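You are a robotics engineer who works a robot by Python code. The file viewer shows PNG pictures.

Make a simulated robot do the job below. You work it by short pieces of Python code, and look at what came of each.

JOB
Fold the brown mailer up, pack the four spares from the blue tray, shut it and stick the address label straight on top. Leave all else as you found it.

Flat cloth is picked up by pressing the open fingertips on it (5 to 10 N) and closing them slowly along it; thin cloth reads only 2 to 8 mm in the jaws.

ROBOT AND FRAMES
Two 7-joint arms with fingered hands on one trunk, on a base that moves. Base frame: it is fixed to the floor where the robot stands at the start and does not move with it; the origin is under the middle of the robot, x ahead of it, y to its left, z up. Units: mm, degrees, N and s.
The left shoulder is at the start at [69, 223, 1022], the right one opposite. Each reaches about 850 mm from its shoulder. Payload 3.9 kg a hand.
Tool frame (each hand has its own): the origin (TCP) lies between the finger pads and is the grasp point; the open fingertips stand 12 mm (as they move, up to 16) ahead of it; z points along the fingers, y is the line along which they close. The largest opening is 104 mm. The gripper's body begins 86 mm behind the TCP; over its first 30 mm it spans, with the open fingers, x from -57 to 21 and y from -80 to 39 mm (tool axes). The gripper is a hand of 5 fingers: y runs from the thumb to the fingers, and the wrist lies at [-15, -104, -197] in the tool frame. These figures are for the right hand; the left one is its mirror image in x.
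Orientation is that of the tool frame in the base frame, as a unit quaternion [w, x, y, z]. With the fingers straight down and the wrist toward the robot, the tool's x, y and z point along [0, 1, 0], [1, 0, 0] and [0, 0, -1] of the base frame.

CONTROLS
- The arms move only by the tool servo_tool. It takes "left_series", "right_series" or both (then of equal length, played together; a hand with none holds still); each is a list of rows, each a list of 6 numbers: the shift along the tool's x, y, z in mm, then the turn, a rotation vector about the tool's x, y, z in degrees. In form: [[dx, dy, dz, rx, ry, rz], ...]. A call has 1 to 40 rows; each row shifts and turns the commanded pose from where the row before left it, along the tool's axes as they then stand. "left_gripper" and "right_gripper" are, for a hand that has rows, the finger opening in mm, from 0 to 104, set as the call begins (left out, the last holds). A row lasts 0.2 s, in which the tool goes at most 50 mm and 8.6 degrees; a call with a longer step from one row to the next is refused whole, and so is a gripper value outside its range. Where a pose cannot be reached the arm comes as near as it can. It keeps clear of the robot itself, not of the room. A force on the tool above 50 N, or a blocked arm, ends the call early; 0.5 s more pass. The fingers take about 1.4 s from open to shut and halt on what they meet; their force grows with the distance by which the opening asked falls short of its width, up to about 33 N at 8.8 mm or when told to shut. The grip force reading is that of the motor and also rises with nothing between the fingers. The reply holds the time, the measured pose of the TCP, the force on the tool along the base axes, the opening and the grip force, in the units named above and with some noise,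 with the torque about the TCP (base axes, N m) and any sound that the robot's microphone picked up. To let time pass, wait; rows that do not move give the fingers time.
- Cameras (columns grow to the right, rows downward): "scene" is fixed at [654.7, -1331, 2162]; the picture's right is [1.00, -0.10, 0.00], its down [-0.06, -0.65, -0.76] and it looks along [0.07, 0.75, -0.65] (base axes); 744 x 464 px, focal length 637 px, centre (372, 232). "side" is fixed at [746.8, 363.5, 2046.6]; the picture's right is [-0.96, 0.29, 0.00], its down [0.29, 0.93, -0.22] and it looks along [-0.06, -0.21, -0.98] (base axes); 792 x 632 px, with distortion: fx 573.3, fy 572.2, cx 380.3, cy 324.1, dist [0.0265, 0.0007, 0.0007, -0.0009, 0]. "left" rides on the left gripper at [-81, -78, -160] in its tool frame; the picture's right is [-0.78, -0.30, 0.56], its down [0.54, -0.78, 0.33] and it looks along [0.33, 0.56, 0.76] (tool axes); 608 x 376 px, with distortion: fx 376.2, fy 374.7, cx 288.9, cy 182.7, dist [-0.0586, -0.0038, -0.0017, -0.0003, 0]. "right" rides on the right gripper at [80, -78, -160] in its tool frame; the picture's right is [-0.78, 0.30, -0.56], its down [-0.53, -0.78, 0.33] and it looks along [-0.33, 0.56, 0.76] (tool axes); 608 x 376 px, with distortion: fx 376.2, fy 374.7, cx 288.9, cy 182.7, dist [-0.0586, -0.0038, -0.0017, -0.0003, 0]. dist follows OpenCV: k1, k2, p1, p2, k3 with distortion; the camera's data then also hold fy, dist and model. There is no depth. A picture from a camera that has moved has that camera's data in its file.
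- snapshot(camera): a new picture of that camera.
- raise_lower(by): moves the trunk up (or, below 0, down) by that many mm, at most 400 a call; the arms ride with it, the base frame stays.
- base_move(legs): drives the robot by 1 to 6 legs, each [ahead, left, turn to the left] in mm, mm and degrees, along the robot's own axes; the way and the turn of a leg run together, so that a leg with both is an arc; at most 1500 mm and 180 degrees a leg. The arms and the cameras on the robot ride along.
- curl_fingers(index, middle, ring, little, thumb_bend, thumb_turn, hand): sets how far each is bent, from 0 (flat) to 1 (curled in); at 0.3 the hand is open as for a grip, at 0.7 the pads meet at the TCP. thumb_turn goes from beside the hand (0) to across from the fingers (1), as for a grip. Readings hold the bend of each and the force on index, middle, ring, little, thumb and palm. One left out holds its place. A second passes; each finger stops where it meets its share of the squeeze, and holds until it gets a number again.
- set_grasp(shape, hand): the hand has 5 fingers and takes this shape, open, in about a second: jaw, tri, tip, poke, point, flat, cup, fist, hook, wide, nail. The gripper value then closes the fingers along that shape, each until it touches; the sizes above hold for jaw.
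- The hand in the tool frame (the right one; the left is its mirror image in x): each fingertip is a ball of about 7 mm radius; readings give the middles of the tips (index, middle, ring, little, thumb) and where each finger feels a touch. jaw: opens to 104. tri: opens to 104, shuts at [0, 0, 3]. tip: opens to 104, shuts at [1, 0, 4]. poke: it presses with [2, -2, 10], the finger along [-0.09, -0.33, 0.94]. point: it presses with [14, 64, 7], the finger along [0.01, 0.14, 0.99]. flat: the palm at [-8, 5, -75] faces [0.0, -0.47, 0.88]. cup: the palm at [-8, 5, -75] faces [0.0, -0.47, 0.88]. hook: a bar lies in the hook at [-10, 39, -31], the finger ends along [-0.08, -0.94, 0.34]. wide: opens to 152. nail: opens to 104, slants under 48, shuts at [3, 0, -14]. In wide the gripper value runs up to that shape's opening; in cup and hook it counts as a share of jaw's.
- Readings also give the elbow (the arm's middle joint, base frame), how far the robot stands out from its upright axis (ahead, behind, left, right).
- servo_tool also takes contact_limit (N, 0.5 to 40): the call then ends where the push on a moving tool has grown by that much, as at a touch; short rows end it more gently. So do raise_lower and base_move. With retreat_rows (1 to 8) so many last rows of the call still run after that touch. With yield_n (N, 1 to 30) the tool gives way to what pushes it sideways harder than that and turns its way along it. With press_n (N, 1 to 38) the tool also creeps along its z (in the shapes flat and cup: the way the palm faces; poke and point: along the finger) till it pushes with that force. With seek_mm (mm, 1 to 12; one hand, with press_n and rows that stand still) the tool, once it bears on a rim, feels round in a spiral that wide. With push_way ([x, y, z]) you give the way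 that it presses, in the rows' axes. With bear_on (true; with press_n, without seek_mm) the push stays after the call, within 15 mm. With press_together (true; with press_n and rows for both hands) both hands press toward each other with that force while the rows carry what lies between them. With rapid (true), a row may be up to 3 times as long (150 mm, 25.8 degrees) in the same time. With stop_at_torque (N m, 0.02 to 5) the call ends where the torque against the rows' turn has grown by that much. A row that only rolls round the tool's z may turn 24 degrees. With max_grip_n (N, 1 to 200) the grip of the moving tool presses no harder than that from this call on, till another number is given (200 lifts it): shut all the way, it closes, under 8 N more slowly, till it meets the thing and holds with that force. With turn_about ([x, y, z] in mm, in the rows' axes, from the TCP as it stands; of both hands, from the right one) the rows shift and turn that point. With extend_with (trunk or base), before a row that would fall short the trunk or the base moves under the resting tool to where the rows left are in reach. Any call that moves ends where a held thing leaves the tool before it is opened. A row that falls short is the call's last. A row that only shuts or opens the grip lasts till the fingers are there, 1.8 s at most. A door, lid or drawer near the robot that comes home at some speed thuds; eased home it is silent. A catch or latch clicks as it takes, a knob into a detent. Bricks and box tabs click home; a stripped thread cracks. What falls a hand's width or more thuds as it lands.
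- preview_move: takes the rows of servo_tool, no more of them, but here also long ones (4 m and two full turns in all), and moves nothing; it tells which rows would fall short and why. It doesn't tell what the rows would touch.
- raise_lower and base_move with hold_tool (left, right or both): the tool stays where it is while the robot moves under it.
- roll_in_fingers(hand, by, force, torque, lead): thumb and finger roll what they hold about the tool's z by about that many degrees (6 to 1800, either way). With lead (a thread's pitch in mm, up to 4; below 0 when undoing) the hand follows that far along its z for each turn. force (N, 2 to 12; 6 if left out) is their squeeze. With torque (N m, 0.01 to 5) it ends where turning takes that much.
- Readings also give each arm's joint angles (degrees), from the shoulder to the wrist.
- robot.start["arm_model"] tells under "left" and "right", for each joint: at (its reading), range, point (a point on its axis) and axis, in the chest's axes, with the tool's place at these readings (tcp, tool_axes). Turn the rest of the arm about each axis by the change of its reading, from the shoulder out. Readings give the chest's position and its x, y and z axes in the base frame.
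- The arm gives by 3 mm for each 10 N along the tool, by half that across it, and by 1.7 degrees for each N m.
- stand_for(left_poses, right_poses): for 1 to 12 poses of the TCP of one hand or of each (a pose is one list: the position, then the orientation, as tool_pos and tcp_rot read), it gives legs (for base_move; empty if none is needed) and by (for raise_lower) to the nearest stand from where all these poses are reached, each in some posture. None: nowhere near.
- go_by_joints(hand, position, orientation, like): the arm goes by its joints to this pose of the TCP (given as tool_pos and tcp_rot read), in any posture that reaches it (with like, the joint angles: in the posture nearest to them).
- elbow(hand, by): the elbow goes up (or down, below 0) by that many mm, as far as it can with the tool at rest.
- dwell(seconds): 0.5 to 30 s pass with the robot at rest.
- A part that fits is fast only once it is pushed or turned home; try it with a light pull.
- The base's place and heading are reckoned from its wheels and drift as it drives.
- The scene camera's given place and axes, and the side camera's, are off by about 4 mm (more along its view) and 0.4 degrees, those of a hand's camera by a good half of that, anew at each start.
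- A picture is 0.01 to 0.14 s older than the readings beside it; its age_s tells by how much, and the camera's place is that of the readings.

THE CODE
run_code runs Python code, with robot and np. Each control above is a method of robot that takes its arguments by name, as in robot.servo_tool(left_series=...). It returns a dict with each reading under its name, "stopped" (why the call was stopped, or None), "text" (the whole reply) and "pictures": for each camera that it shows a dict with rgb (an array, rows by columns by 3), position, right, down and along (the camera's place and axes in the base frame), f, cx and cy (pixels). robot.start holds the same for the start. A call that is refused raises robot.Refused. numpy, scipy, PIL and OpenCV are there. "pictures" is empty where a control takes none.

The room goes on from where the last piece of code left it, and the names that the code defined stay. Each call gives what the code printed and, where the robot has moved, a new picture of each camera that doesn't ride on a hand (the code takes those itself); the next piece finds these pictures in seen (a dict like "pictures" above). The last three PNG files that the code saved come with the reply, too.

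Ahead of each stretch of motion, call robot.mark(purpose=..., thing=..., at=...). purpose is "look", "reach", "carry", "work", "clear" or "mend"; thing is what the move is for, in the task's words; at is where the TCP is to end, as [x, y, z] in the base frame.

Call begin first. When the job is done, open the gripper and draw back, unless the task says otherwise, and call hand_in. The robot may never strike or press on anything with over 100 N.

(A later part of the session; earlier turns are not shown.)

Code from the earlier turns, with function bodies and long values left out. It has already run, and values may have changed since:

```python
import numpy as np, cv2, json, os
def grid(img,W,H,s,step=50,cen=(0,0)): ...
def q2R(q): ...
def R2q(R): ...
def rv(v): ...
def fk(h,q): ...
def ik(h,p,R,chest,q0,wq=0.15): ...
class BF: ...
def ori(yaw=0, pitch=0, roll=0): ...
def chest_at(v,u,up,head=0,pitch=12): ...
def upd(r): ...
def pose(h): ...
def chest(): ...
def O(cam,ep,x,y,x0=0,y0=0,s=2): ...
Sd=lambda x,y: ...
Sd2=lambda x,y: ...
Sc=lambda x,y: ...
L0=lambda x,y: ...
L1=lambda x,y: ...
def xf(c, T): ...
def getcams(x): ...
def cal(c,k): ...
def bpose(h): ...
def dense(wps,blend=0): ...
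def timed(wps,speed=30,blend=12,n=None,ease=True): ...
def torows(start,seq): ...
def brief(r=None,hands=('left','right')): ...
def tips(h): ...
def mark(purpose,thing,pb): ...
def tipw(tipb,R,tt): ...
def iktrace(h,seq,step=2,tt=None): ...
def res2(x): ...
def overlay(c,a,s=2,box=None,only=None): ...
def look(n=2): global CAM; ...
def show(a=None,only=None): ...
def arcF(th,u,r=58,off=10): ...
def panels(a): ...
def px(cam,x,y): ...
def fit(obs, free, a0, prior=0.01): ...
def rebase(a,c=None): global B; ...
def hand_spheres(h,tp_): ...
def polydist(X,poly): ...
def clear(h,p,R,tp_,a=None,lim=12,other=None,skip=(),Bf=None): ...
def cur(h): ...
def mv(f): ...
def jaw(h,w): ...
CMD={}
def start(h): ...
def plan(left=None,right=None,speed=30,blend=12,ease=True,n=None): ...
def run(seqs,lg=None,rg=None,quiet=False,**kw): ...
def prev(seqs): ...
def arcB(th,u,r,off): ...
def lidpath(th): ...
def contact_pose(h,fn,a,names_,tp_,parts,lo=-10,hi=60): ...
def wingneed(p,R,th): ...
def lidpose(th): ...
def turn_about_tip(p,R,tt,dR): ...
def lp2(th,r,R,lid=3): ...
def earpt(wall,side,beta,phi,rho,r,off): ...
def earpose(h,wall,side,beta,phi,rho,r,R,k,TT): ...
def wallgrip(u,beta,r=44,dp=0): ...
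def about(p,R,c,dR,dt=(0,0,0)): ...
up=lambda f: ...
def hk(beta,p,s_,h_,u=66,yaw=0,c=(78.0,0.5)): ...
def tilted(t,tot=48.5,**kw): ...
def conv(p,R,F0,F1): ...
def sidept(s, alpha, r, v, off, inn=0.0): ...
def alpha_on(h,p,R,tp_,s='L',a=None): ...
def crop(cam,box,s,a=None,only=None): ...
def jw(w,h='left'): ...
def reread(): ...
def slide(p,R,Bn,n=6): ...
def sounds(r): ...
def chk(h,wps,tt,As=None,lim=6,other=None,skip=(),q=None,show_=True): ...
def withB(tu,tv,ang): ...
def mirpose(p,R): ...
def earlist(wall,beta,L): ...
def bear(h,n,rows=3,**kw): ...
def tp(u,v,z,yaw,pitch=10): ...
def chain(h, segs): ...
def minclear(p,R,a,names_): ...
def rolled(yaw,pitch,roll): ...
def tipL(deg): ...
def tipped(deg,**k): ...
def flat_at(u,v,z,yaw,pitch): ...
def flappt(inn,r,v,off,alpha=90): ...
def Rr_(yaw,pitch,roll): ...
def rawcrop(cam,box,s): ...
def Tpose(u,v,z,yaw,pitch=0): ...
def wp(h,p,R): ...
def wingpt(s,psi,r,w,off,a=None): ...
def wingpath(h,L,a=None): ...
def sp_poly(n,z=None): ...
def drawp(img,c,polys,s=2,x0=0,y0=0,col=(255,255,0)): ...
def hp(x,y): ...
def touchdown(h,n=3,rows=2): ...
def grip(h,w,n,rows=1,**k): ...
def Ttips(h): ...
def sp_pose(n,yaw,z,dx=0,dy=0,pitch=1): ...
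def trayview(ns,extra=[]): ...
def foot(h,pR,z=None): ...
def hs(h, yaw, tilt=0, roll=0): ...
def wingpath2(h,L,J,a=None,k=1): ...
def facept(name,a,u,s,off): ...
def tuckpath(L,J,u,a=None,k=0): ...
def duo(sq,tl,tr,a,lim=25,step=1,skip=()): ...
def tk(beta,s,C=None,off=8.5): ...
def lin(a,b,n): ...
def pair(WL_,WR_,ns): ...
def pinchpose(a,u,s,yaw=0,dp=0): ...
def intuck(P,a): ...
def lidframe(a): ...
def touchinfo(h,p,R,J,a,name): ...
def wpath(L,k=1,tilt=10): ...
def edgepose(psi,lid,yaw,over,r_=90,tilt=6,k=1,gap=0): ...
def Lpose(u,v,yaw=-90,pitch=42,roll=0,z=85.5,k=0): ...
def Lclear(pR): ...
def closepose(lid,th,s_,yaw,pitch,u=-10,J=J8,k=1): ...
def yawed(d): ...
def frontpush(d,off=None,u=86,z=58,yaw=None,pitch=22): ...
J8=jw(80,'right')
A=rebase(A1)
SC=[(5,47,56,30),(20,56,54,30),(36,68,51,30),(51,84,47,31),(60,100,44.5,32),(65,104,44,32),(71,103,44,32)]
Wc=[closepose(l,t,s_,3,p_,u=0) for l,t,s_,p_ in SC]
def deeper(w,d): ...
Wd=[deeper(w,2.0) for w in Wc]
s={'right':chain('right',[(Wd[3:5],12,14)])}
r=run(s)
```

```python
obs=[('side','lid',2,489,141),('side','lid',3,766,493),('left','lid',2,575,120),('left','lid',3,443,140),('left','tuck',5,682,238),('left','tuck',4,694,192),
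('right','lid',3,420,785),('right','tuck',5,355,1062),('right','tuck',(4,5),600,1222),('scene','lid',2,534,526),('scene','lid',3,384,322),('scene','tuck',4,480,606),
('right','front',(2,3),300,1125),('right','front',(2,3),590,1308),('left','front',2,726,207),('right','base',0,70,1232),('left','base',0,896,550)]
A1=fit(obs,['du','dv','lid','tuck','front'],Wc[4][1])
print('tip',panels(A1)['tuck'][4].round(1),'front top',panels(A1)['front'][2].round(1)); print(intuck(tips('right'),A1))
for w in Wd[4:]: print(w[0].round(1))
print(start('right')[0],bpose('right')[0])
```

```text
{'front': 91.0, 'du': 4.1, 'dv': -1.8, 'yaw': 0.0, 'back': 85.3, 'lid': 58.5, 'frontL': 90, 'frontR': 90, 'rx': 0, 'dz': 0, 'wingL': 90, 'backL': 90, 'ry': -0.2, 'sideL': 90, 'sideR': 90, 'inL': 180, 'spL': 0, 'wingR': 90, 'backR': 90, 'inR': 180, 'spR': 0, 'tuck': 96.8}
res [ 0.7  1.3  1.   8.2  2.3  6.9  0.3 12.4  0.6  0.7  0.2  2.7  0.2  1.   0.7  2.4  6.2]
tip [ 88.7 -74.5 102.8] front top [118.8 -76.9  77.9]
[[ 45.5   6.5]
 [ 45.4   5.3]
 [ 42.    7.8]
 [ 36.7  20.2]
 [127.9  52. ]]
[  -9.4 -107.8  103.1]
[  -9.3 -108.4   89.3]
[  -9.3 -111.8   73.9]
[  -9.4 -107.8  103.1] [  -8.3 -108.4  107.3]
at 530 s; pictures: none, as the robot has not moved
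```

```python
R=Wd[4][1]
W=[(np.array([-9.3,-102.8,90.]),R),(np.array([-9.3,-103.0,80.]),R),(np.array([-9.3,-106.0,66.]),R)]
s={'right':chain('right',[(W,7,3)])}; print(len(s['right']))
r=run(s); brief(None,['left']); look(2); A2={**A1,'lid':70.5,'tuck':106}; show(A2); print(intuck(tips('right'),A2)); print(tips('right').round())
```

```text
8
right off aim by [1.1 3.4 3. ]
  # left_touch: [-, [10.1, 26.8, 11.9], -, -, -]
  # right joints allow a turn about the tool's z of: [40.0, -310.0]
  # stops so far: 1, the hardest at 52 N
right p [  -8.2 -102.6   69. ] F [ 0.3  0.1 -0.3] w 79.9 ff [0.0, 0.1, 0.0, 0.0, 0.1, 0.0] q [ 23.  10. -67. 115. -41. -90.  66.]
left p [-138.2  -23.3   69.7] F [-0.  -0.9 14.6] w 39.2 ff [0.0, 13.8, 0.0, 0.0, 0.0, 0.0] q [  78.   30. -122.   44.   16.   81.   56.]
[[ 48.5  -0.5]
 [ 48.9  -1.6]
 [ 44.8  -0.5]
 [ 35.2   9.2]
 [108.4  72.1]]
[[ -17.  -61.   90.]
 [   1.  -60.   90.]
 [  18.  -61.   94.]
 [  32.  -69.  105.]
 [  -6. -142.   41.]]
at 532 s; pictures: scene, side, a.png, b.png, c.png
```

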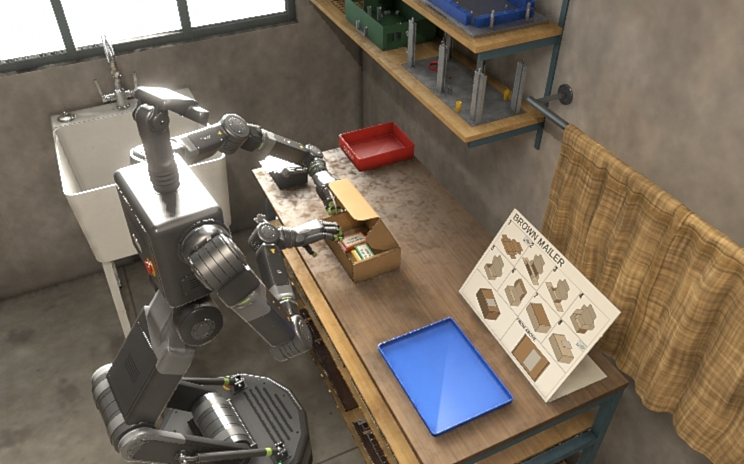

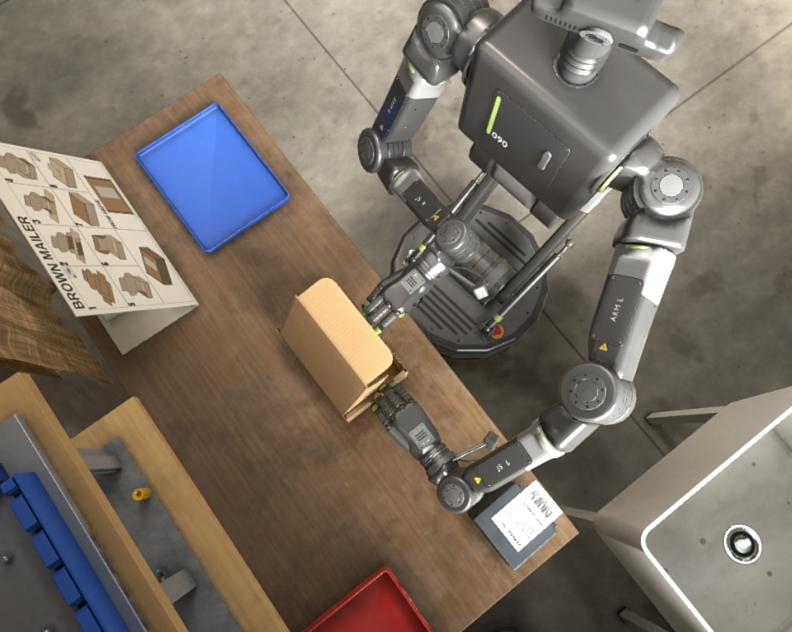

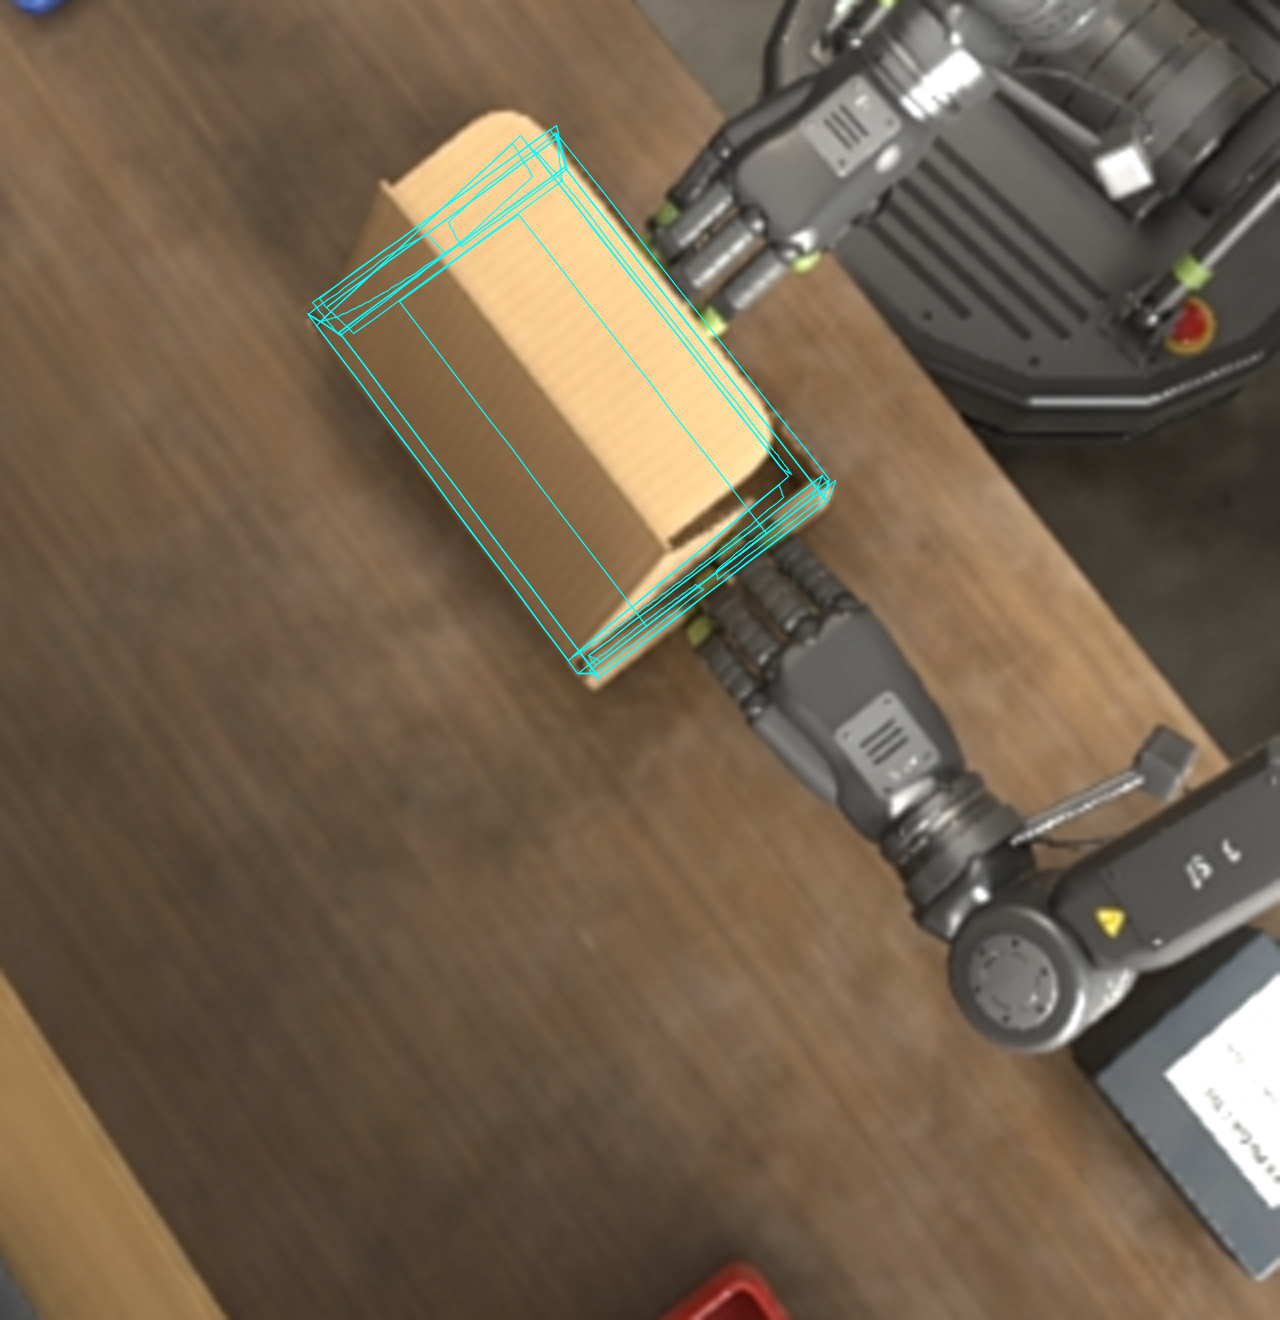

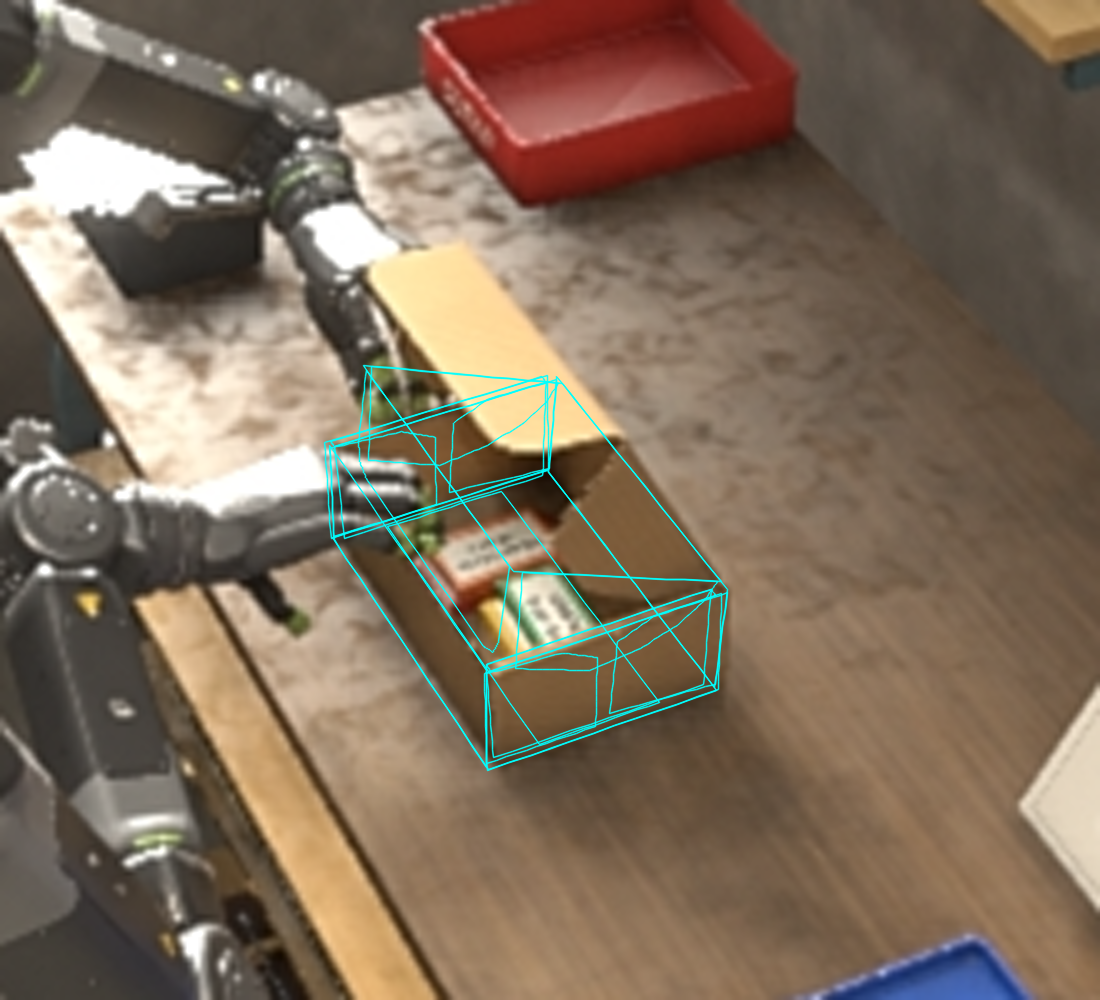

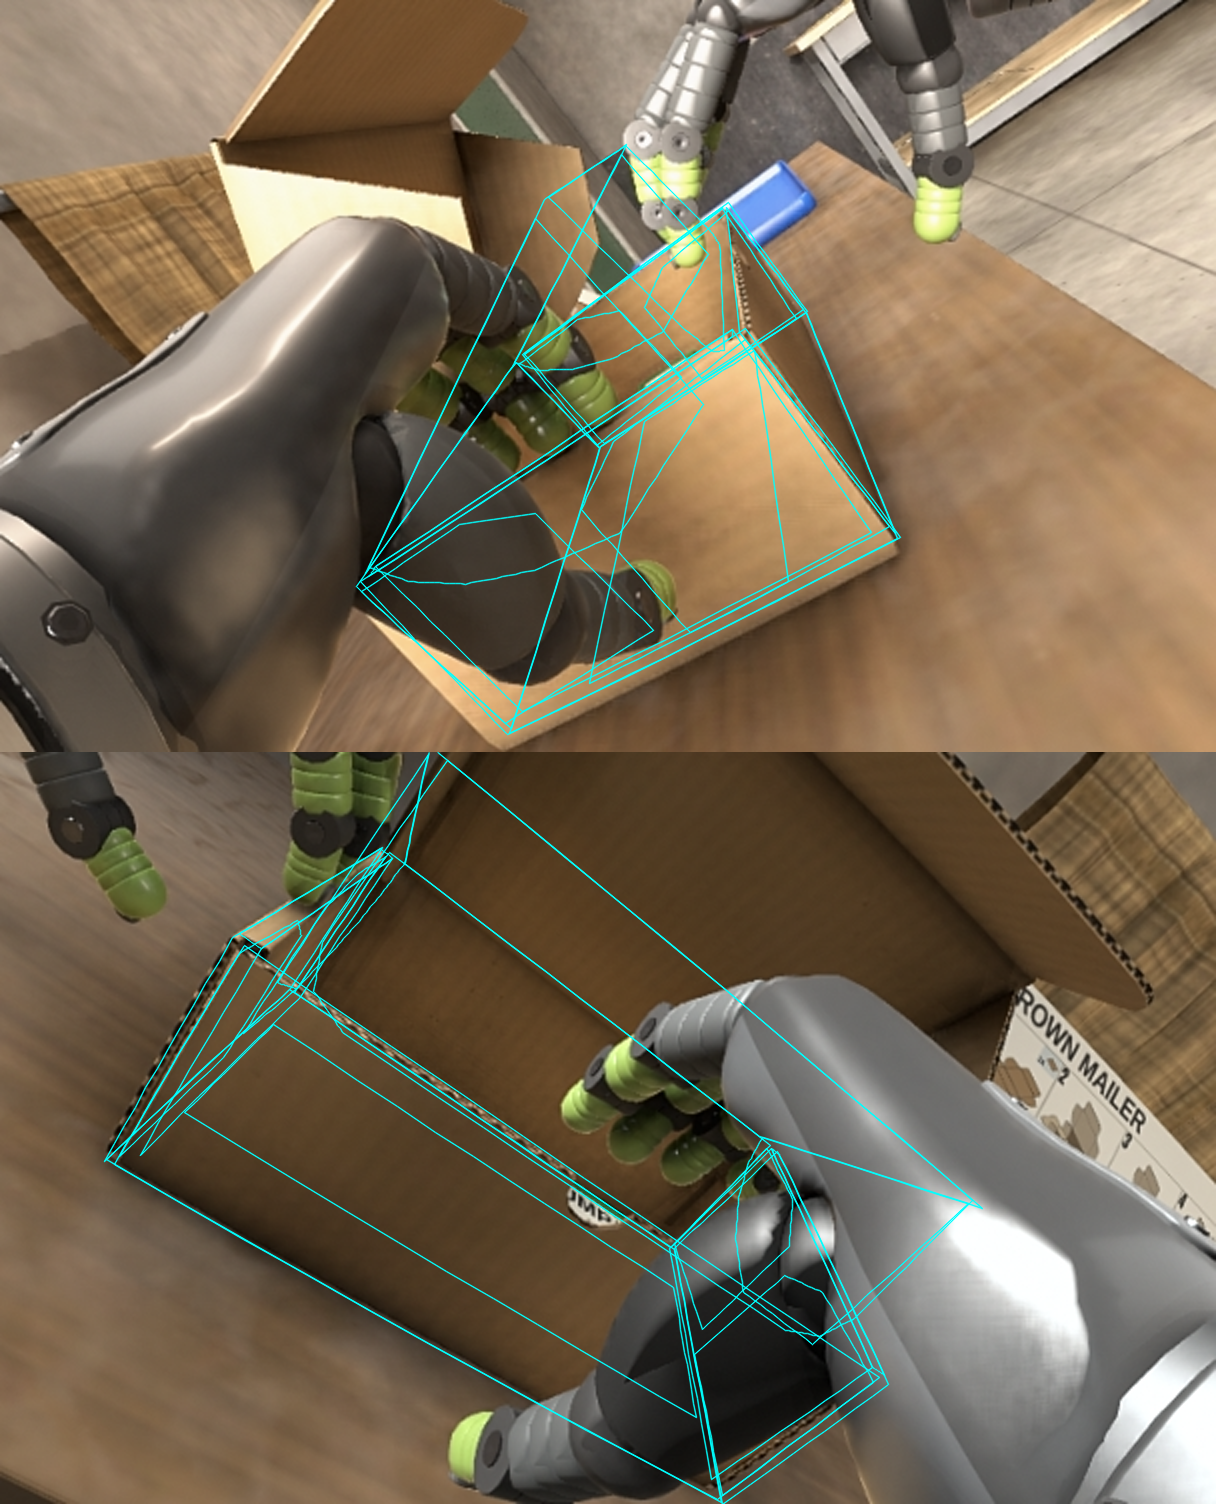

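```python
obs=[('side','lid',(2,3),520,362),('side','tuck',(4,5),660,270),('scene','lid',(2,3),545,340),('scene','tuck',(4,5),440,367),('left','lid',(2,3),340,130),('left','lid',2,452,120),
('right','tuck',(4,5),1050,858),('right','front',(2,3),400,1062),('right','front',(2,3),520,1145),('right','base',(0,1),300,1268),('right','base',0,112,1160),('right','front',3,238,940),
('left','base',0,897,555),('left','base',3,505,748),('left','front',2,726,207),('side','base',3,594,688),('scene','base',1,488,768),('left','wingR',5,580,150),('left','wingL',5,463,198)]
obs=[o for o in obs if o[:3]!=('side','base',3)]
A1=fit(obs,['du','dv','yaw','lid','tuck','front','wingL','wingR'],{**A,'lid':32,'tuck':52})
A=rebase(A1); show(A); print(panels(A)['front'][2])
```

```text
{'front': 88.9, 'du': 3.0, 'dv': -0.7, 'yaw': 0.3, 'back': 85.3, 'lid': 31.9, 'frontL': 90, 'frontR': 90, 'rx': 0, 'dz': 0, 'wingL': 122.0, 'backL': 90, 'ry': -0.2, 'sideL': 90, 'sideR': 90, 'inL': 180, 'spL': 0, 'wingR': 73.8, 'backR': 90, 'inR': 180, 'spR': 0, 'tuck': 56.5}
res [1.3 0.4 0.4 1.1 2.  1.5 0.1 2.2 3.  0.3 4.1 2.7 7.3 5.6 0.9 0.4 0.3 1.2]
frame [755.7 149.8 823.7] 21.4
[114.7 -78.   77.9]
at 532 s; pictures: a.png, b.png, c.png
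```

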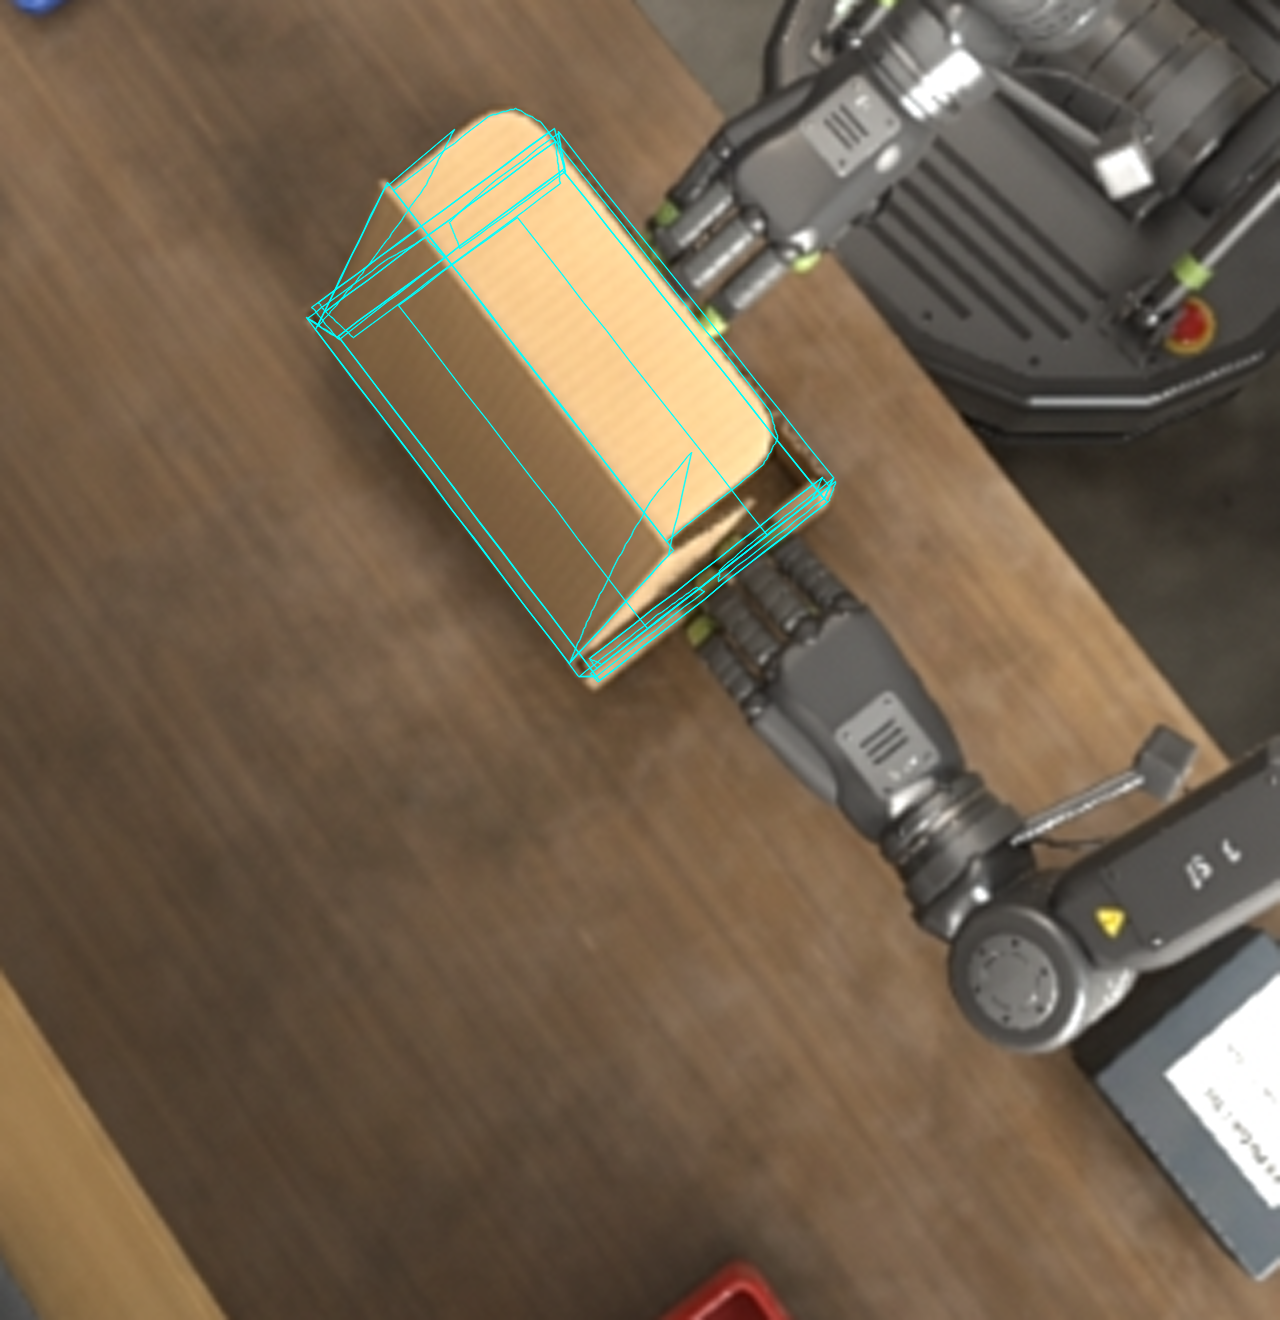

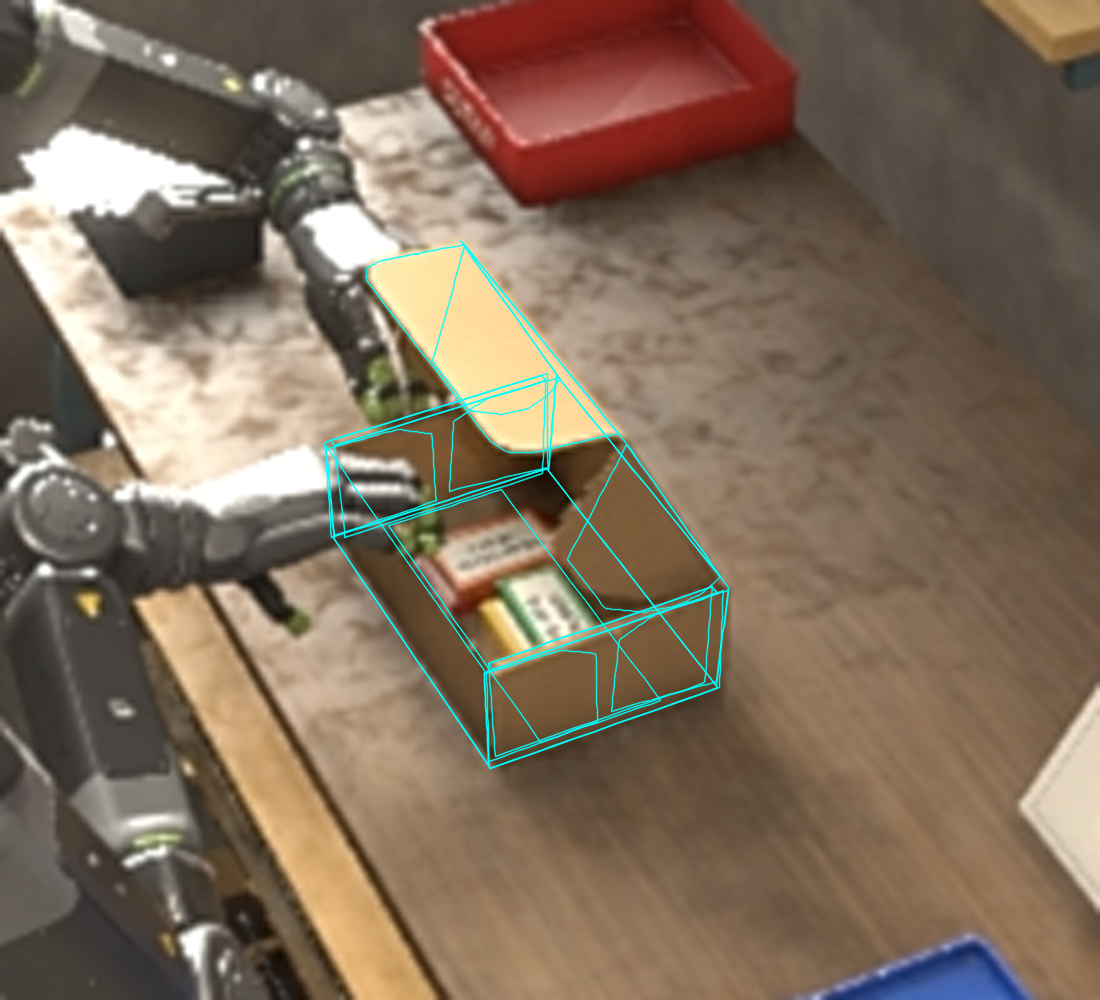

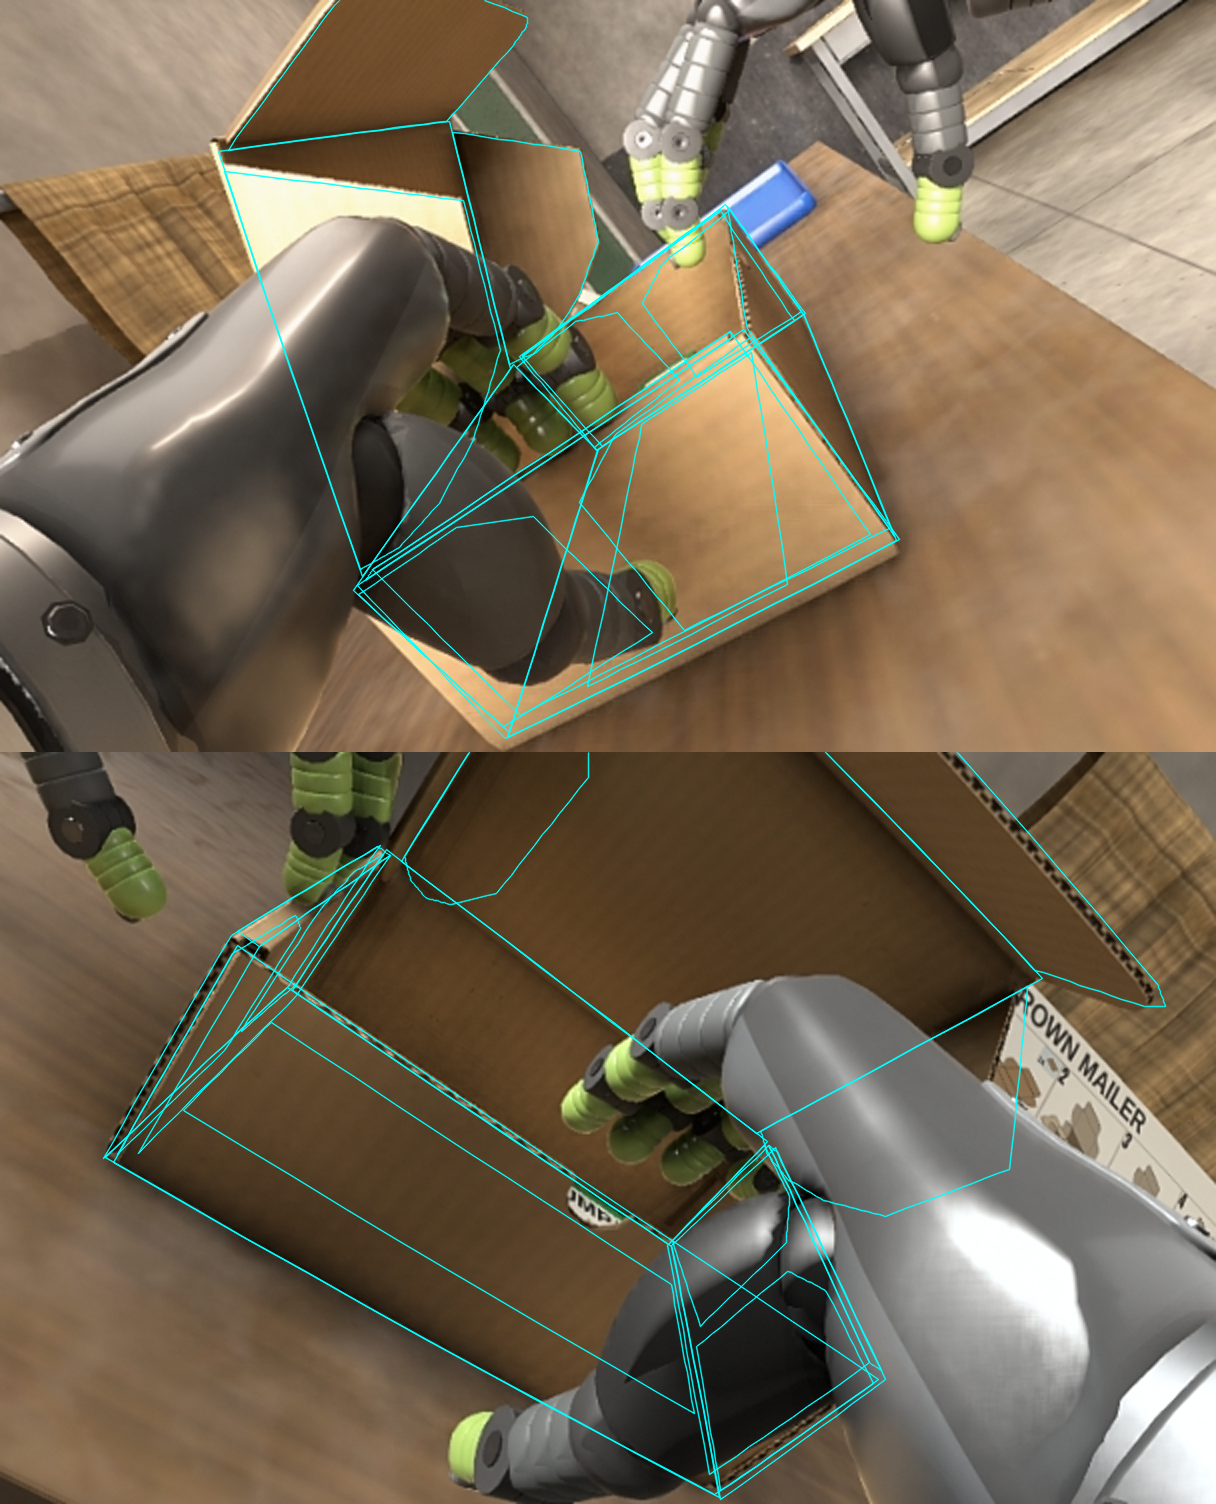

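```python
from scipy.optimize import brentq,minimize
A.update(wingL=90,wingR=90,lid=32,tuck=56)
WG=42; JG=jw(WG,'right'); print(JG)
nmG,CG,rG=hand_spheres('right',JG); mF=np.array([not n.startswith(('thumb','palm','cam','wrist','flange')) for n in nmG])
def cornerpose(lid,th,s_,pitch=None,yaw=3,u=0,gap=0):
    a_={**A,'lid':lid,'tuck':th}; c=facept('tuck',a_,u,s_,9.3); pn=panels(a_)
    def pose(p_): return tipw(c,ori(yaw,p_),JG[4])
    def g(p_):
        p,R=pose(p_); X=CG[mF]@R.T+p; o,M=lidframe(a_); Y=(X-o)@M; k=Y[:,1]<149
        return (-Y[k,2]-rG[mF][k]-1.5).min() if k.any() else 30
    pc=None
    for p_ in np.arange(80,-40,-0.25):
        if g(p_)<=gap: pc=p_; break
    pu=pc if pitch is None else max(pitch,pc if pc is not None else -90)
    w=pose(pu); o,M=lidframe(a_); Y=((JG[:3]@w[1].T+w[0])-o)@M
    print((lid,th,s_),'pitch %.1f contact %s'%(pu,pc),'fing r',Y[:,1].round(),'off',(-Y[:,2]).round(1),'tip',pn['tuck'][4][1:].round(1),'TCP',w[0].round())
    return w,a_
Wg=[cornerpose(*l) for l in [(32,56,47,17),(41,67,46,17),(48,78,45,17),(54,89,44,None),(60,98,43.5,None),(65,105,43,None),(71,104,43,None),(75,102,43,None)]]
def sim(path,Ml,Mt):
    H=panels(A)['lid'][0][1:]; lam,th=32.,56.; out=[]
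    def geo(x):
        al=np.radians(A['back']-90+x[0]); be=al+np.radians(x[1]); e=np.array([-np.sin(al),np.cos(al)]); t=np.array([-np.sin(be),np.cos(be)]); C=H+149*e
        return e,t,C
    def dist(P,x):
        e,t,C=geo(x); r_=(P-H)@e; s_=(P-C)@t; nl=(P-H)@np.array([e[1],-e[0]]); nt=(P-C)@np.array([t[1],-t[0]])
        if r_<=149 and s_<=0: return nl
        if s_>=0 and r_>=149: return nt if s_<=72 else np.hypot(nt,s_-72)
        if s_>0 and r_<149: return max(nl,nt)
        return np.linalg.norm(P-C)
    def E(x):
        f=lambda d,dy,M: M*d*d/(2*dy) if d<dy else M*(d-dy/2)
        return f(x[0]-32,30,Ml)+f(x[1]-56,48,Mt)
    for p,R in path:
        Pt=(R@JG[4]+p)[1:]; Pf=(R@JG[1]+p)[1:]
        s_=minimize(E,[lam,th],constraints=[{'type':'ineq','fun':lambda x:dist(Pt,x)-9.3},{'type':'ineq','fun':lambda x:dist(Pf,x)-9}],method='SLSQP'); lam,th=s_.x
        e,t,C=geo(s_.x); out.append((lam,th,(Pt-C)@t,(Pf-H)@e,dist(Pf,s_.x)-9))
    return np.array(out)
path=timed([w[0] for w in Wg],5,3,ease=False)
for Ml,Mt in((0.22,0.16),(0.3,0.13),(0.17,0.22)):
    o=sim(path,Ml,Mt); print(Ml,Mt,'max s',o[:,2].max().round()); print(o[::6].round().astype(int).tolist())
q=chk('right',[w[0] for w in Wg],JG,[w[1] for w in Wg],lim=7,other=cur('left'))
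```

```text
[[  5.8  27.7   3.7]
 [-11.4  31.4   4.5]
 [-27.   26.4   0.9]
 [-42.9  26.9 -11.6]
 [  0.2 -25.5   2.1]]
(32, 56, 47) pitch 17.0 contact -11.25 fing r [172. 170. 174.] off [17.9 22.2 18.7] tip [-57.  218.3] TCP [ -2.  -7. 234.]
(41, 67, 46) pitch 17.0 contact 7.5 fing r [157. 154. 159.] off [10.7 14.6 11.8] tip [-75.4 181.1] TCP [ -2. -29. 205.]
(48, 78, 45) pitch 24.2 contact 24.25 fing r [149. 146. 151.] off [ 7.4 11.2  8.3] tip [-80.9 148.6] TCP [ -2. -40. 183.]
(54, 89, 44) pitch 39.5 contact 39.5 fing r [149. 147. 150.] off [ 8.1 12.1  8.4] tip [-78.  120.9] TCP [ -1. -48. 166.]
(60, 98, 43.5) pitch 53.0 contact 53.0 fing r [149. 147. 150.] off [ 8.5 12.6  8.3] tip [-72.  98.] TCP [ -1. -54. 149.]
(65, 105, 43) pitch 62.5 contact 62.5 fing r [148. 146. 149.] off [ 9.1 13.2  8.5] tip [-64.8  81.7] TCP [ -1. -57. 135.]
(71, 104, 43) pitch 67.8 contact 67.75 fing r [148. 146. 149.] off [ 9.1 13.1  8.4] tip [-65.7  66.5] TCP [ -1. -62. 121.]
(75, 102, 43) pitch 70.0 contact 70.0 fing r [148. 146. 149.] off [ 9.1 13.   8.3] tip [-67.1  56.4] TCP [ -0. -66. 111.]
0.22 0.16 max s 47.0
[[33, 57, 46, 168, 20], [41, 64, 44, 155, 9], [48, 73, 42, 148, 7], [49, 82, 46, 146, 2], [51, 87, 47, 147, 0], [53, 91, 47, 147, 0], [56, 95, 47, 147, 0], [58, 98, 47, 147, 0], [61, 102, 47, 147, 0], [65, 105, 47, 146, 0], [73, 102, 47, 146, 0]]
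0.3 0.13 max s 50.0
[[33, 58, 47, 168, 20], [39, 69, 49, 155, 4], [45, 78, 48, 148, 0], [49, 83, 47, 147, 0], [51, 87, 47, 147, 0], [53, 91, 47, 147, 0], [56, 95, 47, 147, 0], [58, 98, 47, 147, 0], [61, 102, 47, 147, 0], [65, 105, 47, 146, 0], [73, 102, 47, 146, 0]]
0.17 0.22 max s 46.0
[[34, 57, 46, 168, 20], [43, 61, 41, 154, 13], [51, 64, 34, 146, 16], [57, 66, 28, 144, 21], [61, 66, 22, 143, 27], [66, 63, 16, 141, 34], [72, 60, 9, 139, 40], [76, 58, 4, 137, 46], [82, 56, -2, 134, 51], [86, 56, -5, 133, 53], [94, 56, -2, 134, 51]]
0 [ -2  -7 234] q [  79   17  -75  109   27 -101   81] err 0 0 elb [ 315 -148  320] {'thumb_tip/tuck': 0}
1 [ -2 -29 205] q [ 92  18 -94 113  36 -95  98] err 0 0 elb [ 321 -143  385] {'thumb_tip/tuck': 0, 'index_tip/lid': 4, 'index_tip/tuck': 4, 'ring_tip/lid': 6, 'middle_tip/lid': 6, 'ring_tip/tuck': 6}
2 [ -2 -40 183] q [  91   17 -102  117   26  -98  107] err 0 0 elb [ 311 -142  377] {'index_tip/lid': -2, 'index_tip/tuck': -2, 'ring_tip/lid': 0, 'ring_tip/tuck': 0, 'thumb_tip/tuck': 0, 'middle_tip/lid': 2}
3 [ -1 -48 166] q [ 46  15 -74 119 -28 -99  71] err 0 0 elb [ 311 -232  156] {'ring_tip/lid': -1, 'index_tip/lid': -1, 'ring_tip/tuck': -1, 'index_tip/tuck': -1, 'thumb_tip/tuck': 0, 'middle_tip/lid': 3}
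4 [ -1 -54 149] q [ 24  12 -65 115 -57 -79  67] err 0 0 elb [ 307 -328   86] {'ring_tip/lid': -1, 'index_tip/lid': -1, 'ring_tip/tuck': -1, 'index_tip/tuck': 0, 'thumb_tip/tuck': 0, 'middle_tip/lid': 4}
5 [ -1 -57 135] q [ 17  11 -63 109 -75 -70  77] err 0 0 elb [ 310 -365   72] {'ring_tip/lid': -1, 'ring_tip/tuck': -1, 'index_tip/lid': 0, 'index_tip/tuck': 0, 'thumb_tip/tuck': 0, 'middle_tip/lid': 4}
6 [ -1 -62 121] q [ 14  11 -63 104 -85 -68  85] err 0 0 elb [ 311 -380   67] {'ring_tip/lid': -1, 'ring_tip/tuck': -1, 'index_tip/lid': 0, 'index_tip/tuck': 0, 'thumb_tip/tuck': 0, 'middle_tip/lid': 4}
7 [  0 -66 111] q [ 13  11 -63 101 -90 -68  90] err 0 0 elb [ 311 -387   65] {'ring_tip/lid': -1, 'ring_tip/tuck': -1, 'index_tip/lid': 0, 'index_tip/tuck': 0, 'thumb_tip/tuck': 0, 'thumb_tip/front': 1}
at 532 s; pictures: none, as the robot has not moved
```

```python
for WG in (54,60):
    JG=jw(WG,'right'); print(WG,JG.round(1).tolist())
    nmG,CG,rG=hand_spheres('right',JG)
    Wg=[cornerpose(*l) for l in [(32,56,52,17),(41,68,50,17),(49,80,48,17),(55,91,46,None),(60,99,45,None),(65,105,45,None),(71,104,45,None),(74,102,45,None)]]
    path=timed([w[0] for w in Wg],5,3,ease=False)
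    for Ml,Mt in((0.2,0.16),(0.3,0.13),(0.19,0.19)):
        o=sim(path,Ml,Mt); print(Ml,Mt,'max s',o[:,2].max().round()); print(o[::6].round().astype(int).tolist())
    q=chk('right',[w[0] for w in Wg],JG,[w[1] for w in Wg],lim=7,other=cur('left'))
```

```text
54 [[6.2, 33.0, 4.4], [-11.5, 36.9, 5.1], [-26.8, 32.8, 0.3], [-43.4, 34.2, -11.8], [0.1, -32.8, 2.7]]
(32, 56, 52) pitch 17.0 contact -15.5 fing r [173. 171. 176.] off [26.2 30.7 28.3] tip [-57.  218.3] TCP [ -2.  -5. 237.]
(41, 68, 50) pitch 17.0 contact 0.0 fing r [153. 151. 156.] off [18.4 22.5 20.9] tip [-75.1 179.8] TCP [ -2. -26. 206.]
(49, 80, 48) pitch 17.0 contact 12.25 fing r [135. 132. 138.] off [11.8 15.6 14.7] tip [-80.7 143.6] TCP [ -2. -36. 177.]
(55, 91, 46) pitch 19.0 contact 19.0 fing r [122. 119. 124.] off [ 9.  12.5 12. ] tip [-76.8 116.5] TCP [ -2. -38. 156.]
(60, 99, 45) pitch 23.5 contact 23.5 fing r [115. 112. 117.] off [ 9.  12.4 11.8] tip [-70.9  97.5] TCP [ -2. -39. 141.]
(65, 105, 45) pitch 28.2 contact 28.25 fing r [110. 107. 112.] off [ 8.9 12.2 11.6] tip [-64.8  81.7] TCP [ -2. -39. 128.]
(71, 104, 45) pitch 34.2 contact 34.25 fing r [111. 108. 113.] off [ 8.9 12.1 11.5] tip [-65.7  66.5] TCP [ -2. -45. 115.]
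(74, 102, 45) pitch 37.2 contact 37.25 fing r [113. 109. 115.] off [ 8.9 12.  11.4] tip [-67.4  59. ] TCP [ -2. -48. 109.]
0.2 0.16 max s 52.0
[[33, 57, 51, 168, 27], [42, 64, 47, 152, 18], [50, 74, 43, 134, 13], [54, 94, 50, 118, 0], [60, 102, 50, 110, 0], [66, 105, 50, 108, 0], [72, 103, 49, 110, 0]]
0.3 0.13 max s 57.0
[[33, 58, 51, 168, 26], [39, 69, 52, 153, 12], [44, 83, 56, 136, 0], [54, 94, 50, 118, 0], [60, 102, 50, 110, 0], [66, 105, 50, 108, 0], [72, 103, 49, 110, 0]]
0.19 0.19 max s 51.0
[[33, 57, 51, 168, 27], [42, 62, 45, 151, 20], [52, 69, 38, 133, 18], [69, 64, 13, 112, 31], [81, 56, -1, 99, 39], [88, 56, -4, 96, 40], [93, 56, -2, 99, 39]]
0 [ -2  -5 237] q [  80   17  -75  109   28 -101   80] err 0 0 elb [ 315 -147  323] {'thumb_tip/tuck': 0}
1 [ -2 -26 206] q [ 92  18 -94 112  36 -94  98] err 0 0 elb [ 321 -143  385] {'thumb_tip/tuck': 0}
2 [ -2 -36 177] q [  93   17 -100  114   35  -93  104] err 0 0 elb [ 316 -142  387] {'thumb_tip/tuck': 0, 'index_tip/lid': 3, 'ring_tip/lid': 6, 'middle_tip/lid': 7}
3 [ -2 -38 156] q [  89   17 -102  114   29  -94  105] err 0 0 elb [ 314 -142  365] {'index_tip/lid': 0, 'thumb_tip/tuck': 0, 'ring_tip/lid': 3, 'middle_tip/lid': 3}
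4 [ -2 -39 141] q [  81   17 -100  115   17  -98  103] err 0 0 elb [ 315 -147  324] {'index_tip/lid': 0, 'thumb_tip/tuck': 0, 'ring_tip/lid': 3, 'middle_tip/lid': 3}
5 [ -2 -39 128] q [  63   18  -87  114   -3 -100   89] err 0 0 elb [ 322 -179  233] {'index_tip/lid': 0, 'thumb_tip/tuck': 0, 'ring_tip/lid': 3, 'middle_tip/lid': 3}
6 [ -2 -45 115] q [ 36  13 -67 114 -30 -91  67] err 0 0 elb [ 308 -273  119] {'index_tip/lid': 0, 'thumb_tip/tuck': 0, 'ring_tip/lid': 2, 'middle_tip/lid': 3}
7 [ -2 -48 109] q [ 24   8 -58 114 -41 -82  59] err 0 0 elb [ 291 -330   84] {'index_tip/lid': 0, 'thumb_tip/tuck': 0, 'thumb_tip/front': 1, 'ring_tip/lid': 2, 'middle_tip/lid': 3}
60 [[6.3, 35.7, 4.8], [-11.5, 39.7, 5.4], [-26.7, 36.0, 0.1], [-43.6, 37.8, -11.9], [0.0, -36.5, 3.0]]
(32, 56, 52) pitch 17.0 contact -20.5 fing r [171. 170. 175.] off [32.4 37.  35.1] tip [-57.  218.3] TCP [ -3.  -2. 238.]
(41, 68, 50) pitch 17.0 contact -6.25 fing r [151. 149. 154.] off [24.4 28.6 27.6] tip [-75.1 179.8] TCP [ -2. -22. 208.]
(49, 80, 48) pitch 17.0 contact 5.0 fing r [132. 129. 135.] off [17.4 21.3 21. ] tip [-80.7 143.6] TCP [ -2. -32. 178.]
(55, 91, 46) pitch 11.8 contact 11.75 fing r [111. 108. 114.] off [ 9.  12.2 13.2] tip [-76.8 116.5] TCP [ -2. -33. 153.]
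(60, 99, 45) pitch 16.2 contact 16.25 fing r [105. 101. 107.] off [ 8.8 12.  13. ] tip [-70.9  97.5] TCP [ -2. -33. 139.]
(65, 105, 45) pitch 21.2 contact 21.25 fing r [100.  96. 102.] off [ 8.9 12.  12.9] tip [-64.8  81.7] TCP [ -2. -34. 126.]
(71, 104, 45) pitch 27.2 contact 27.25 fing r [101.  97. 102.] off [ 8.9 11.9 12.7] tip [-65.7  66.5] TCP [ -2. -39. 114.]
(74, 102, 45) pitch 30.2 contact 30.25 fing r [102.  98. 104.] off [ 8.9 11.8 12.6] tip [-67.4  59. ] TCP [ -2. -43. 108.]
0.2 0.16 max s 56.0
[[33, 57, 51, 167, 32], [42, 64, 47, 149, 24], [50, 75, 43, 131, 18], [53, 92, 52, 109, 0], [59, 101, 50, 100, 0], [65, 105, 50, 97, 0], [71, 103, 50, 98, 0]]
0.3 0.13 max s 63.0
[[33, 58, 51, 167, 31], [39, 69, 52, 151, 18], [42, 86, 63, 133, 0], [53, 92, 52, 109, 0], [59, 101, 50, 100, 0], [65, 105, 50, 97, 0], [71, 103, 50, 98, 0]]
0.19 0.19 max s 51.0
[[33, 57, 51, 167, 32], [42, 62, 45, 149, 26], [52, 70, 37, 129, 24], [67, 66, 16, 104, 27], [80, 56, 0, 91, 35], [87, 56, -4, 86, 36], [93, 56, -3, 88, 36]]
0 [ -3  -2 238] q [  79   17  -75  108   28 -101   80] err 0 0 elb [ 314 -147  322] {'thumb_tip/tuck': 0}
1 [ -2 -22 208] q [ 92  19 -94 112  36 -94  97] err 0 0 elb [ 321 -143  383] {'thumb_tip/tuck': 0}
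2 [ -2 -32 178] q [  92   18 -100  113   35  -92  103] err 0 0 elb [ 316 -142  386] {'thumb_tip/tuck': 0}
3 [ -2 -33 153] q [  91   18 -100  110   38  -89  102] err 0 0 elb [ 317 -142  376] {'index_tip/lid': 0, 'thumb_tip/tuck': 0, 'middle_tip/lid': 3, 'ring_tip/lid': 4}
4 [ -2 -33 139] q [  86   18 -101  111   29  -92  103] err 0 0 elb [ 316 -144  351] {'index_tip/lid': 0, 'thumb_tip/tuck': 0, 'middle_tip/lid': 3, 'ring_tip/lid': 4}
5 [ -2 -34 126] q [ 79  18 -98 112  17 -96 101] err 0 0 elb [ 318 -150  310] {'index_tip/lid': 0, 'thumb_tip/tuck': 0, 'middle_tip/lid': 3, 'ring_tip/lid': 4}
6 [ -2 -39 114] q [ 59  18 -85 113  -5 -99  86] err 0 0 elb [ 323 -189  214] {'index_tip/lid': 0, 'thumb_tip/tuck': 0, 'middle_tip/lid': 3, 'ring_tip/lid': 4}
7 [ -2 -43 108] q [ 37  13 -66 113 -25 -92  66] err 0 0 elb [ 306 -268  123] {'index_tip/lid': 0, 'thumb_tip/tuck': 0, 'thumb_tip/front': 1, 'middle_tip/lid': 3, 'ring_tip/lid': 4}
at 532 s; pictures: none, as the robot has not moved
```

```python
WG=50; JG=jw(WG,'right'); nmG,CG,rG=hand_spheres('right',JG)
GS=[(32,56,52,20),(41,68,50,20),(49,80,48,20),(55,91,46,None),(60,99,45,None),(65,105,45,None),(71,104,45,None),(74,102,45,None)]
Wg=[cornerpose(*l,yaw=7) for l in GS]
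CMD.pop('right',None); p,R=bpose('right'); R1=Wg[0][0][1]; g0=Wg[0][0][0]
WA=[(p+[0,-30,28],R),(np.array([-8,-135,215.]),ori(5,27)),(np.array([-4,-70,268.]),R1),(g0+[0,0,22],R1),(g0+[0,0,8],R1)]
s=plan(right=WA,speed=30,blend=18); print(len(s['right']))
for i,(pp,RR) in enumerate(s['right']): print(i,pp.round(),clear('right',pp,RR,J8 if i<3 else JG,A,lim=12,other=cur('left')))
prev(s)
prev({'right':s['right']+timed([s['right'][-1]]+[w[0] for w in Wg],14,4)})
```

```text
(32, 56, 52) pitch 20.0 contact -10.25 fing r [177. 175. 179.] off [22.  27.5 25.4] tip [-57.  218.3] TCP [ -4.  -9. 238.]
(41, 68, 50) pitch 20.0 contact 6.75 fing r [158. 155. 159.] off [14.9 20.  18.6] tip [-75.1 179.8] TCP [ -4. -29. 207.]
(49, 80, 48) pitch 20.0 contact 19.75 fing r [140. 137. 141.] off [ 9.  13.7 12.8] tip [-80.7 143.6] TCP [ -4. -39. 177.]
(55, 91, 46) pitch 26.8 contact 26.75 fing r [132. 128. 133.] off [ 9.  13.5 12.4] tip [-76.8 116.5] TCP [ -4. -42. 158.]
(60, 99, 45) pitch 31.0 contact 31.0 fing r [125. 121. 125.] off [ 9.  13.3 12.2] tip [-70.9  97.5] TCP [ -3. -43. 143.]
(65, 105, 45) pitch 35.8 contact 35.75 fing r [120. 116. 120.] off [ 9.  13.1 11.9] tip [-64.8  81.7] TCP [ -3. -44. 130.]
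(71, 104, 45) pitch 41.5 contact 41.5 fing r [121. 117. 121.] off [ 8.9 12.9 11.5] tip [-65.7  66.5] TCP [ -3. -49. 116.]
(74, 102, 45) pitch 44.5 contact 44.5 fing r [122. 118. 122.] off [ 9.  12.8 11.3] tip [-67.4  59. ] TCP [ -3. -53. 110.]
13
0 [ -12. -109.   76.] {}
1 [ -12. -122.   91.] {}
2 [ -11. -131.  116.] {}
3 [ -10. -133.  144.] {}
4 [  -9. -134.  173.] {}
5 [  -8. -133.  200.] {}
6 [  -7. -122.  223.] {}
7 [  -6. -102.  242.] {}
8 [ -5. -79. 258.] {}
9 [ -4. -54. 264.] {}
10 [ -4. -27. 261.] {}
11 [ -4. -13. 252.] {}
12 [ -4.  -9. 246.] {'thumb_tip/tuck': 8}
every row is in reach
every row is in reach
at 532 s; pictures: scene, side
```

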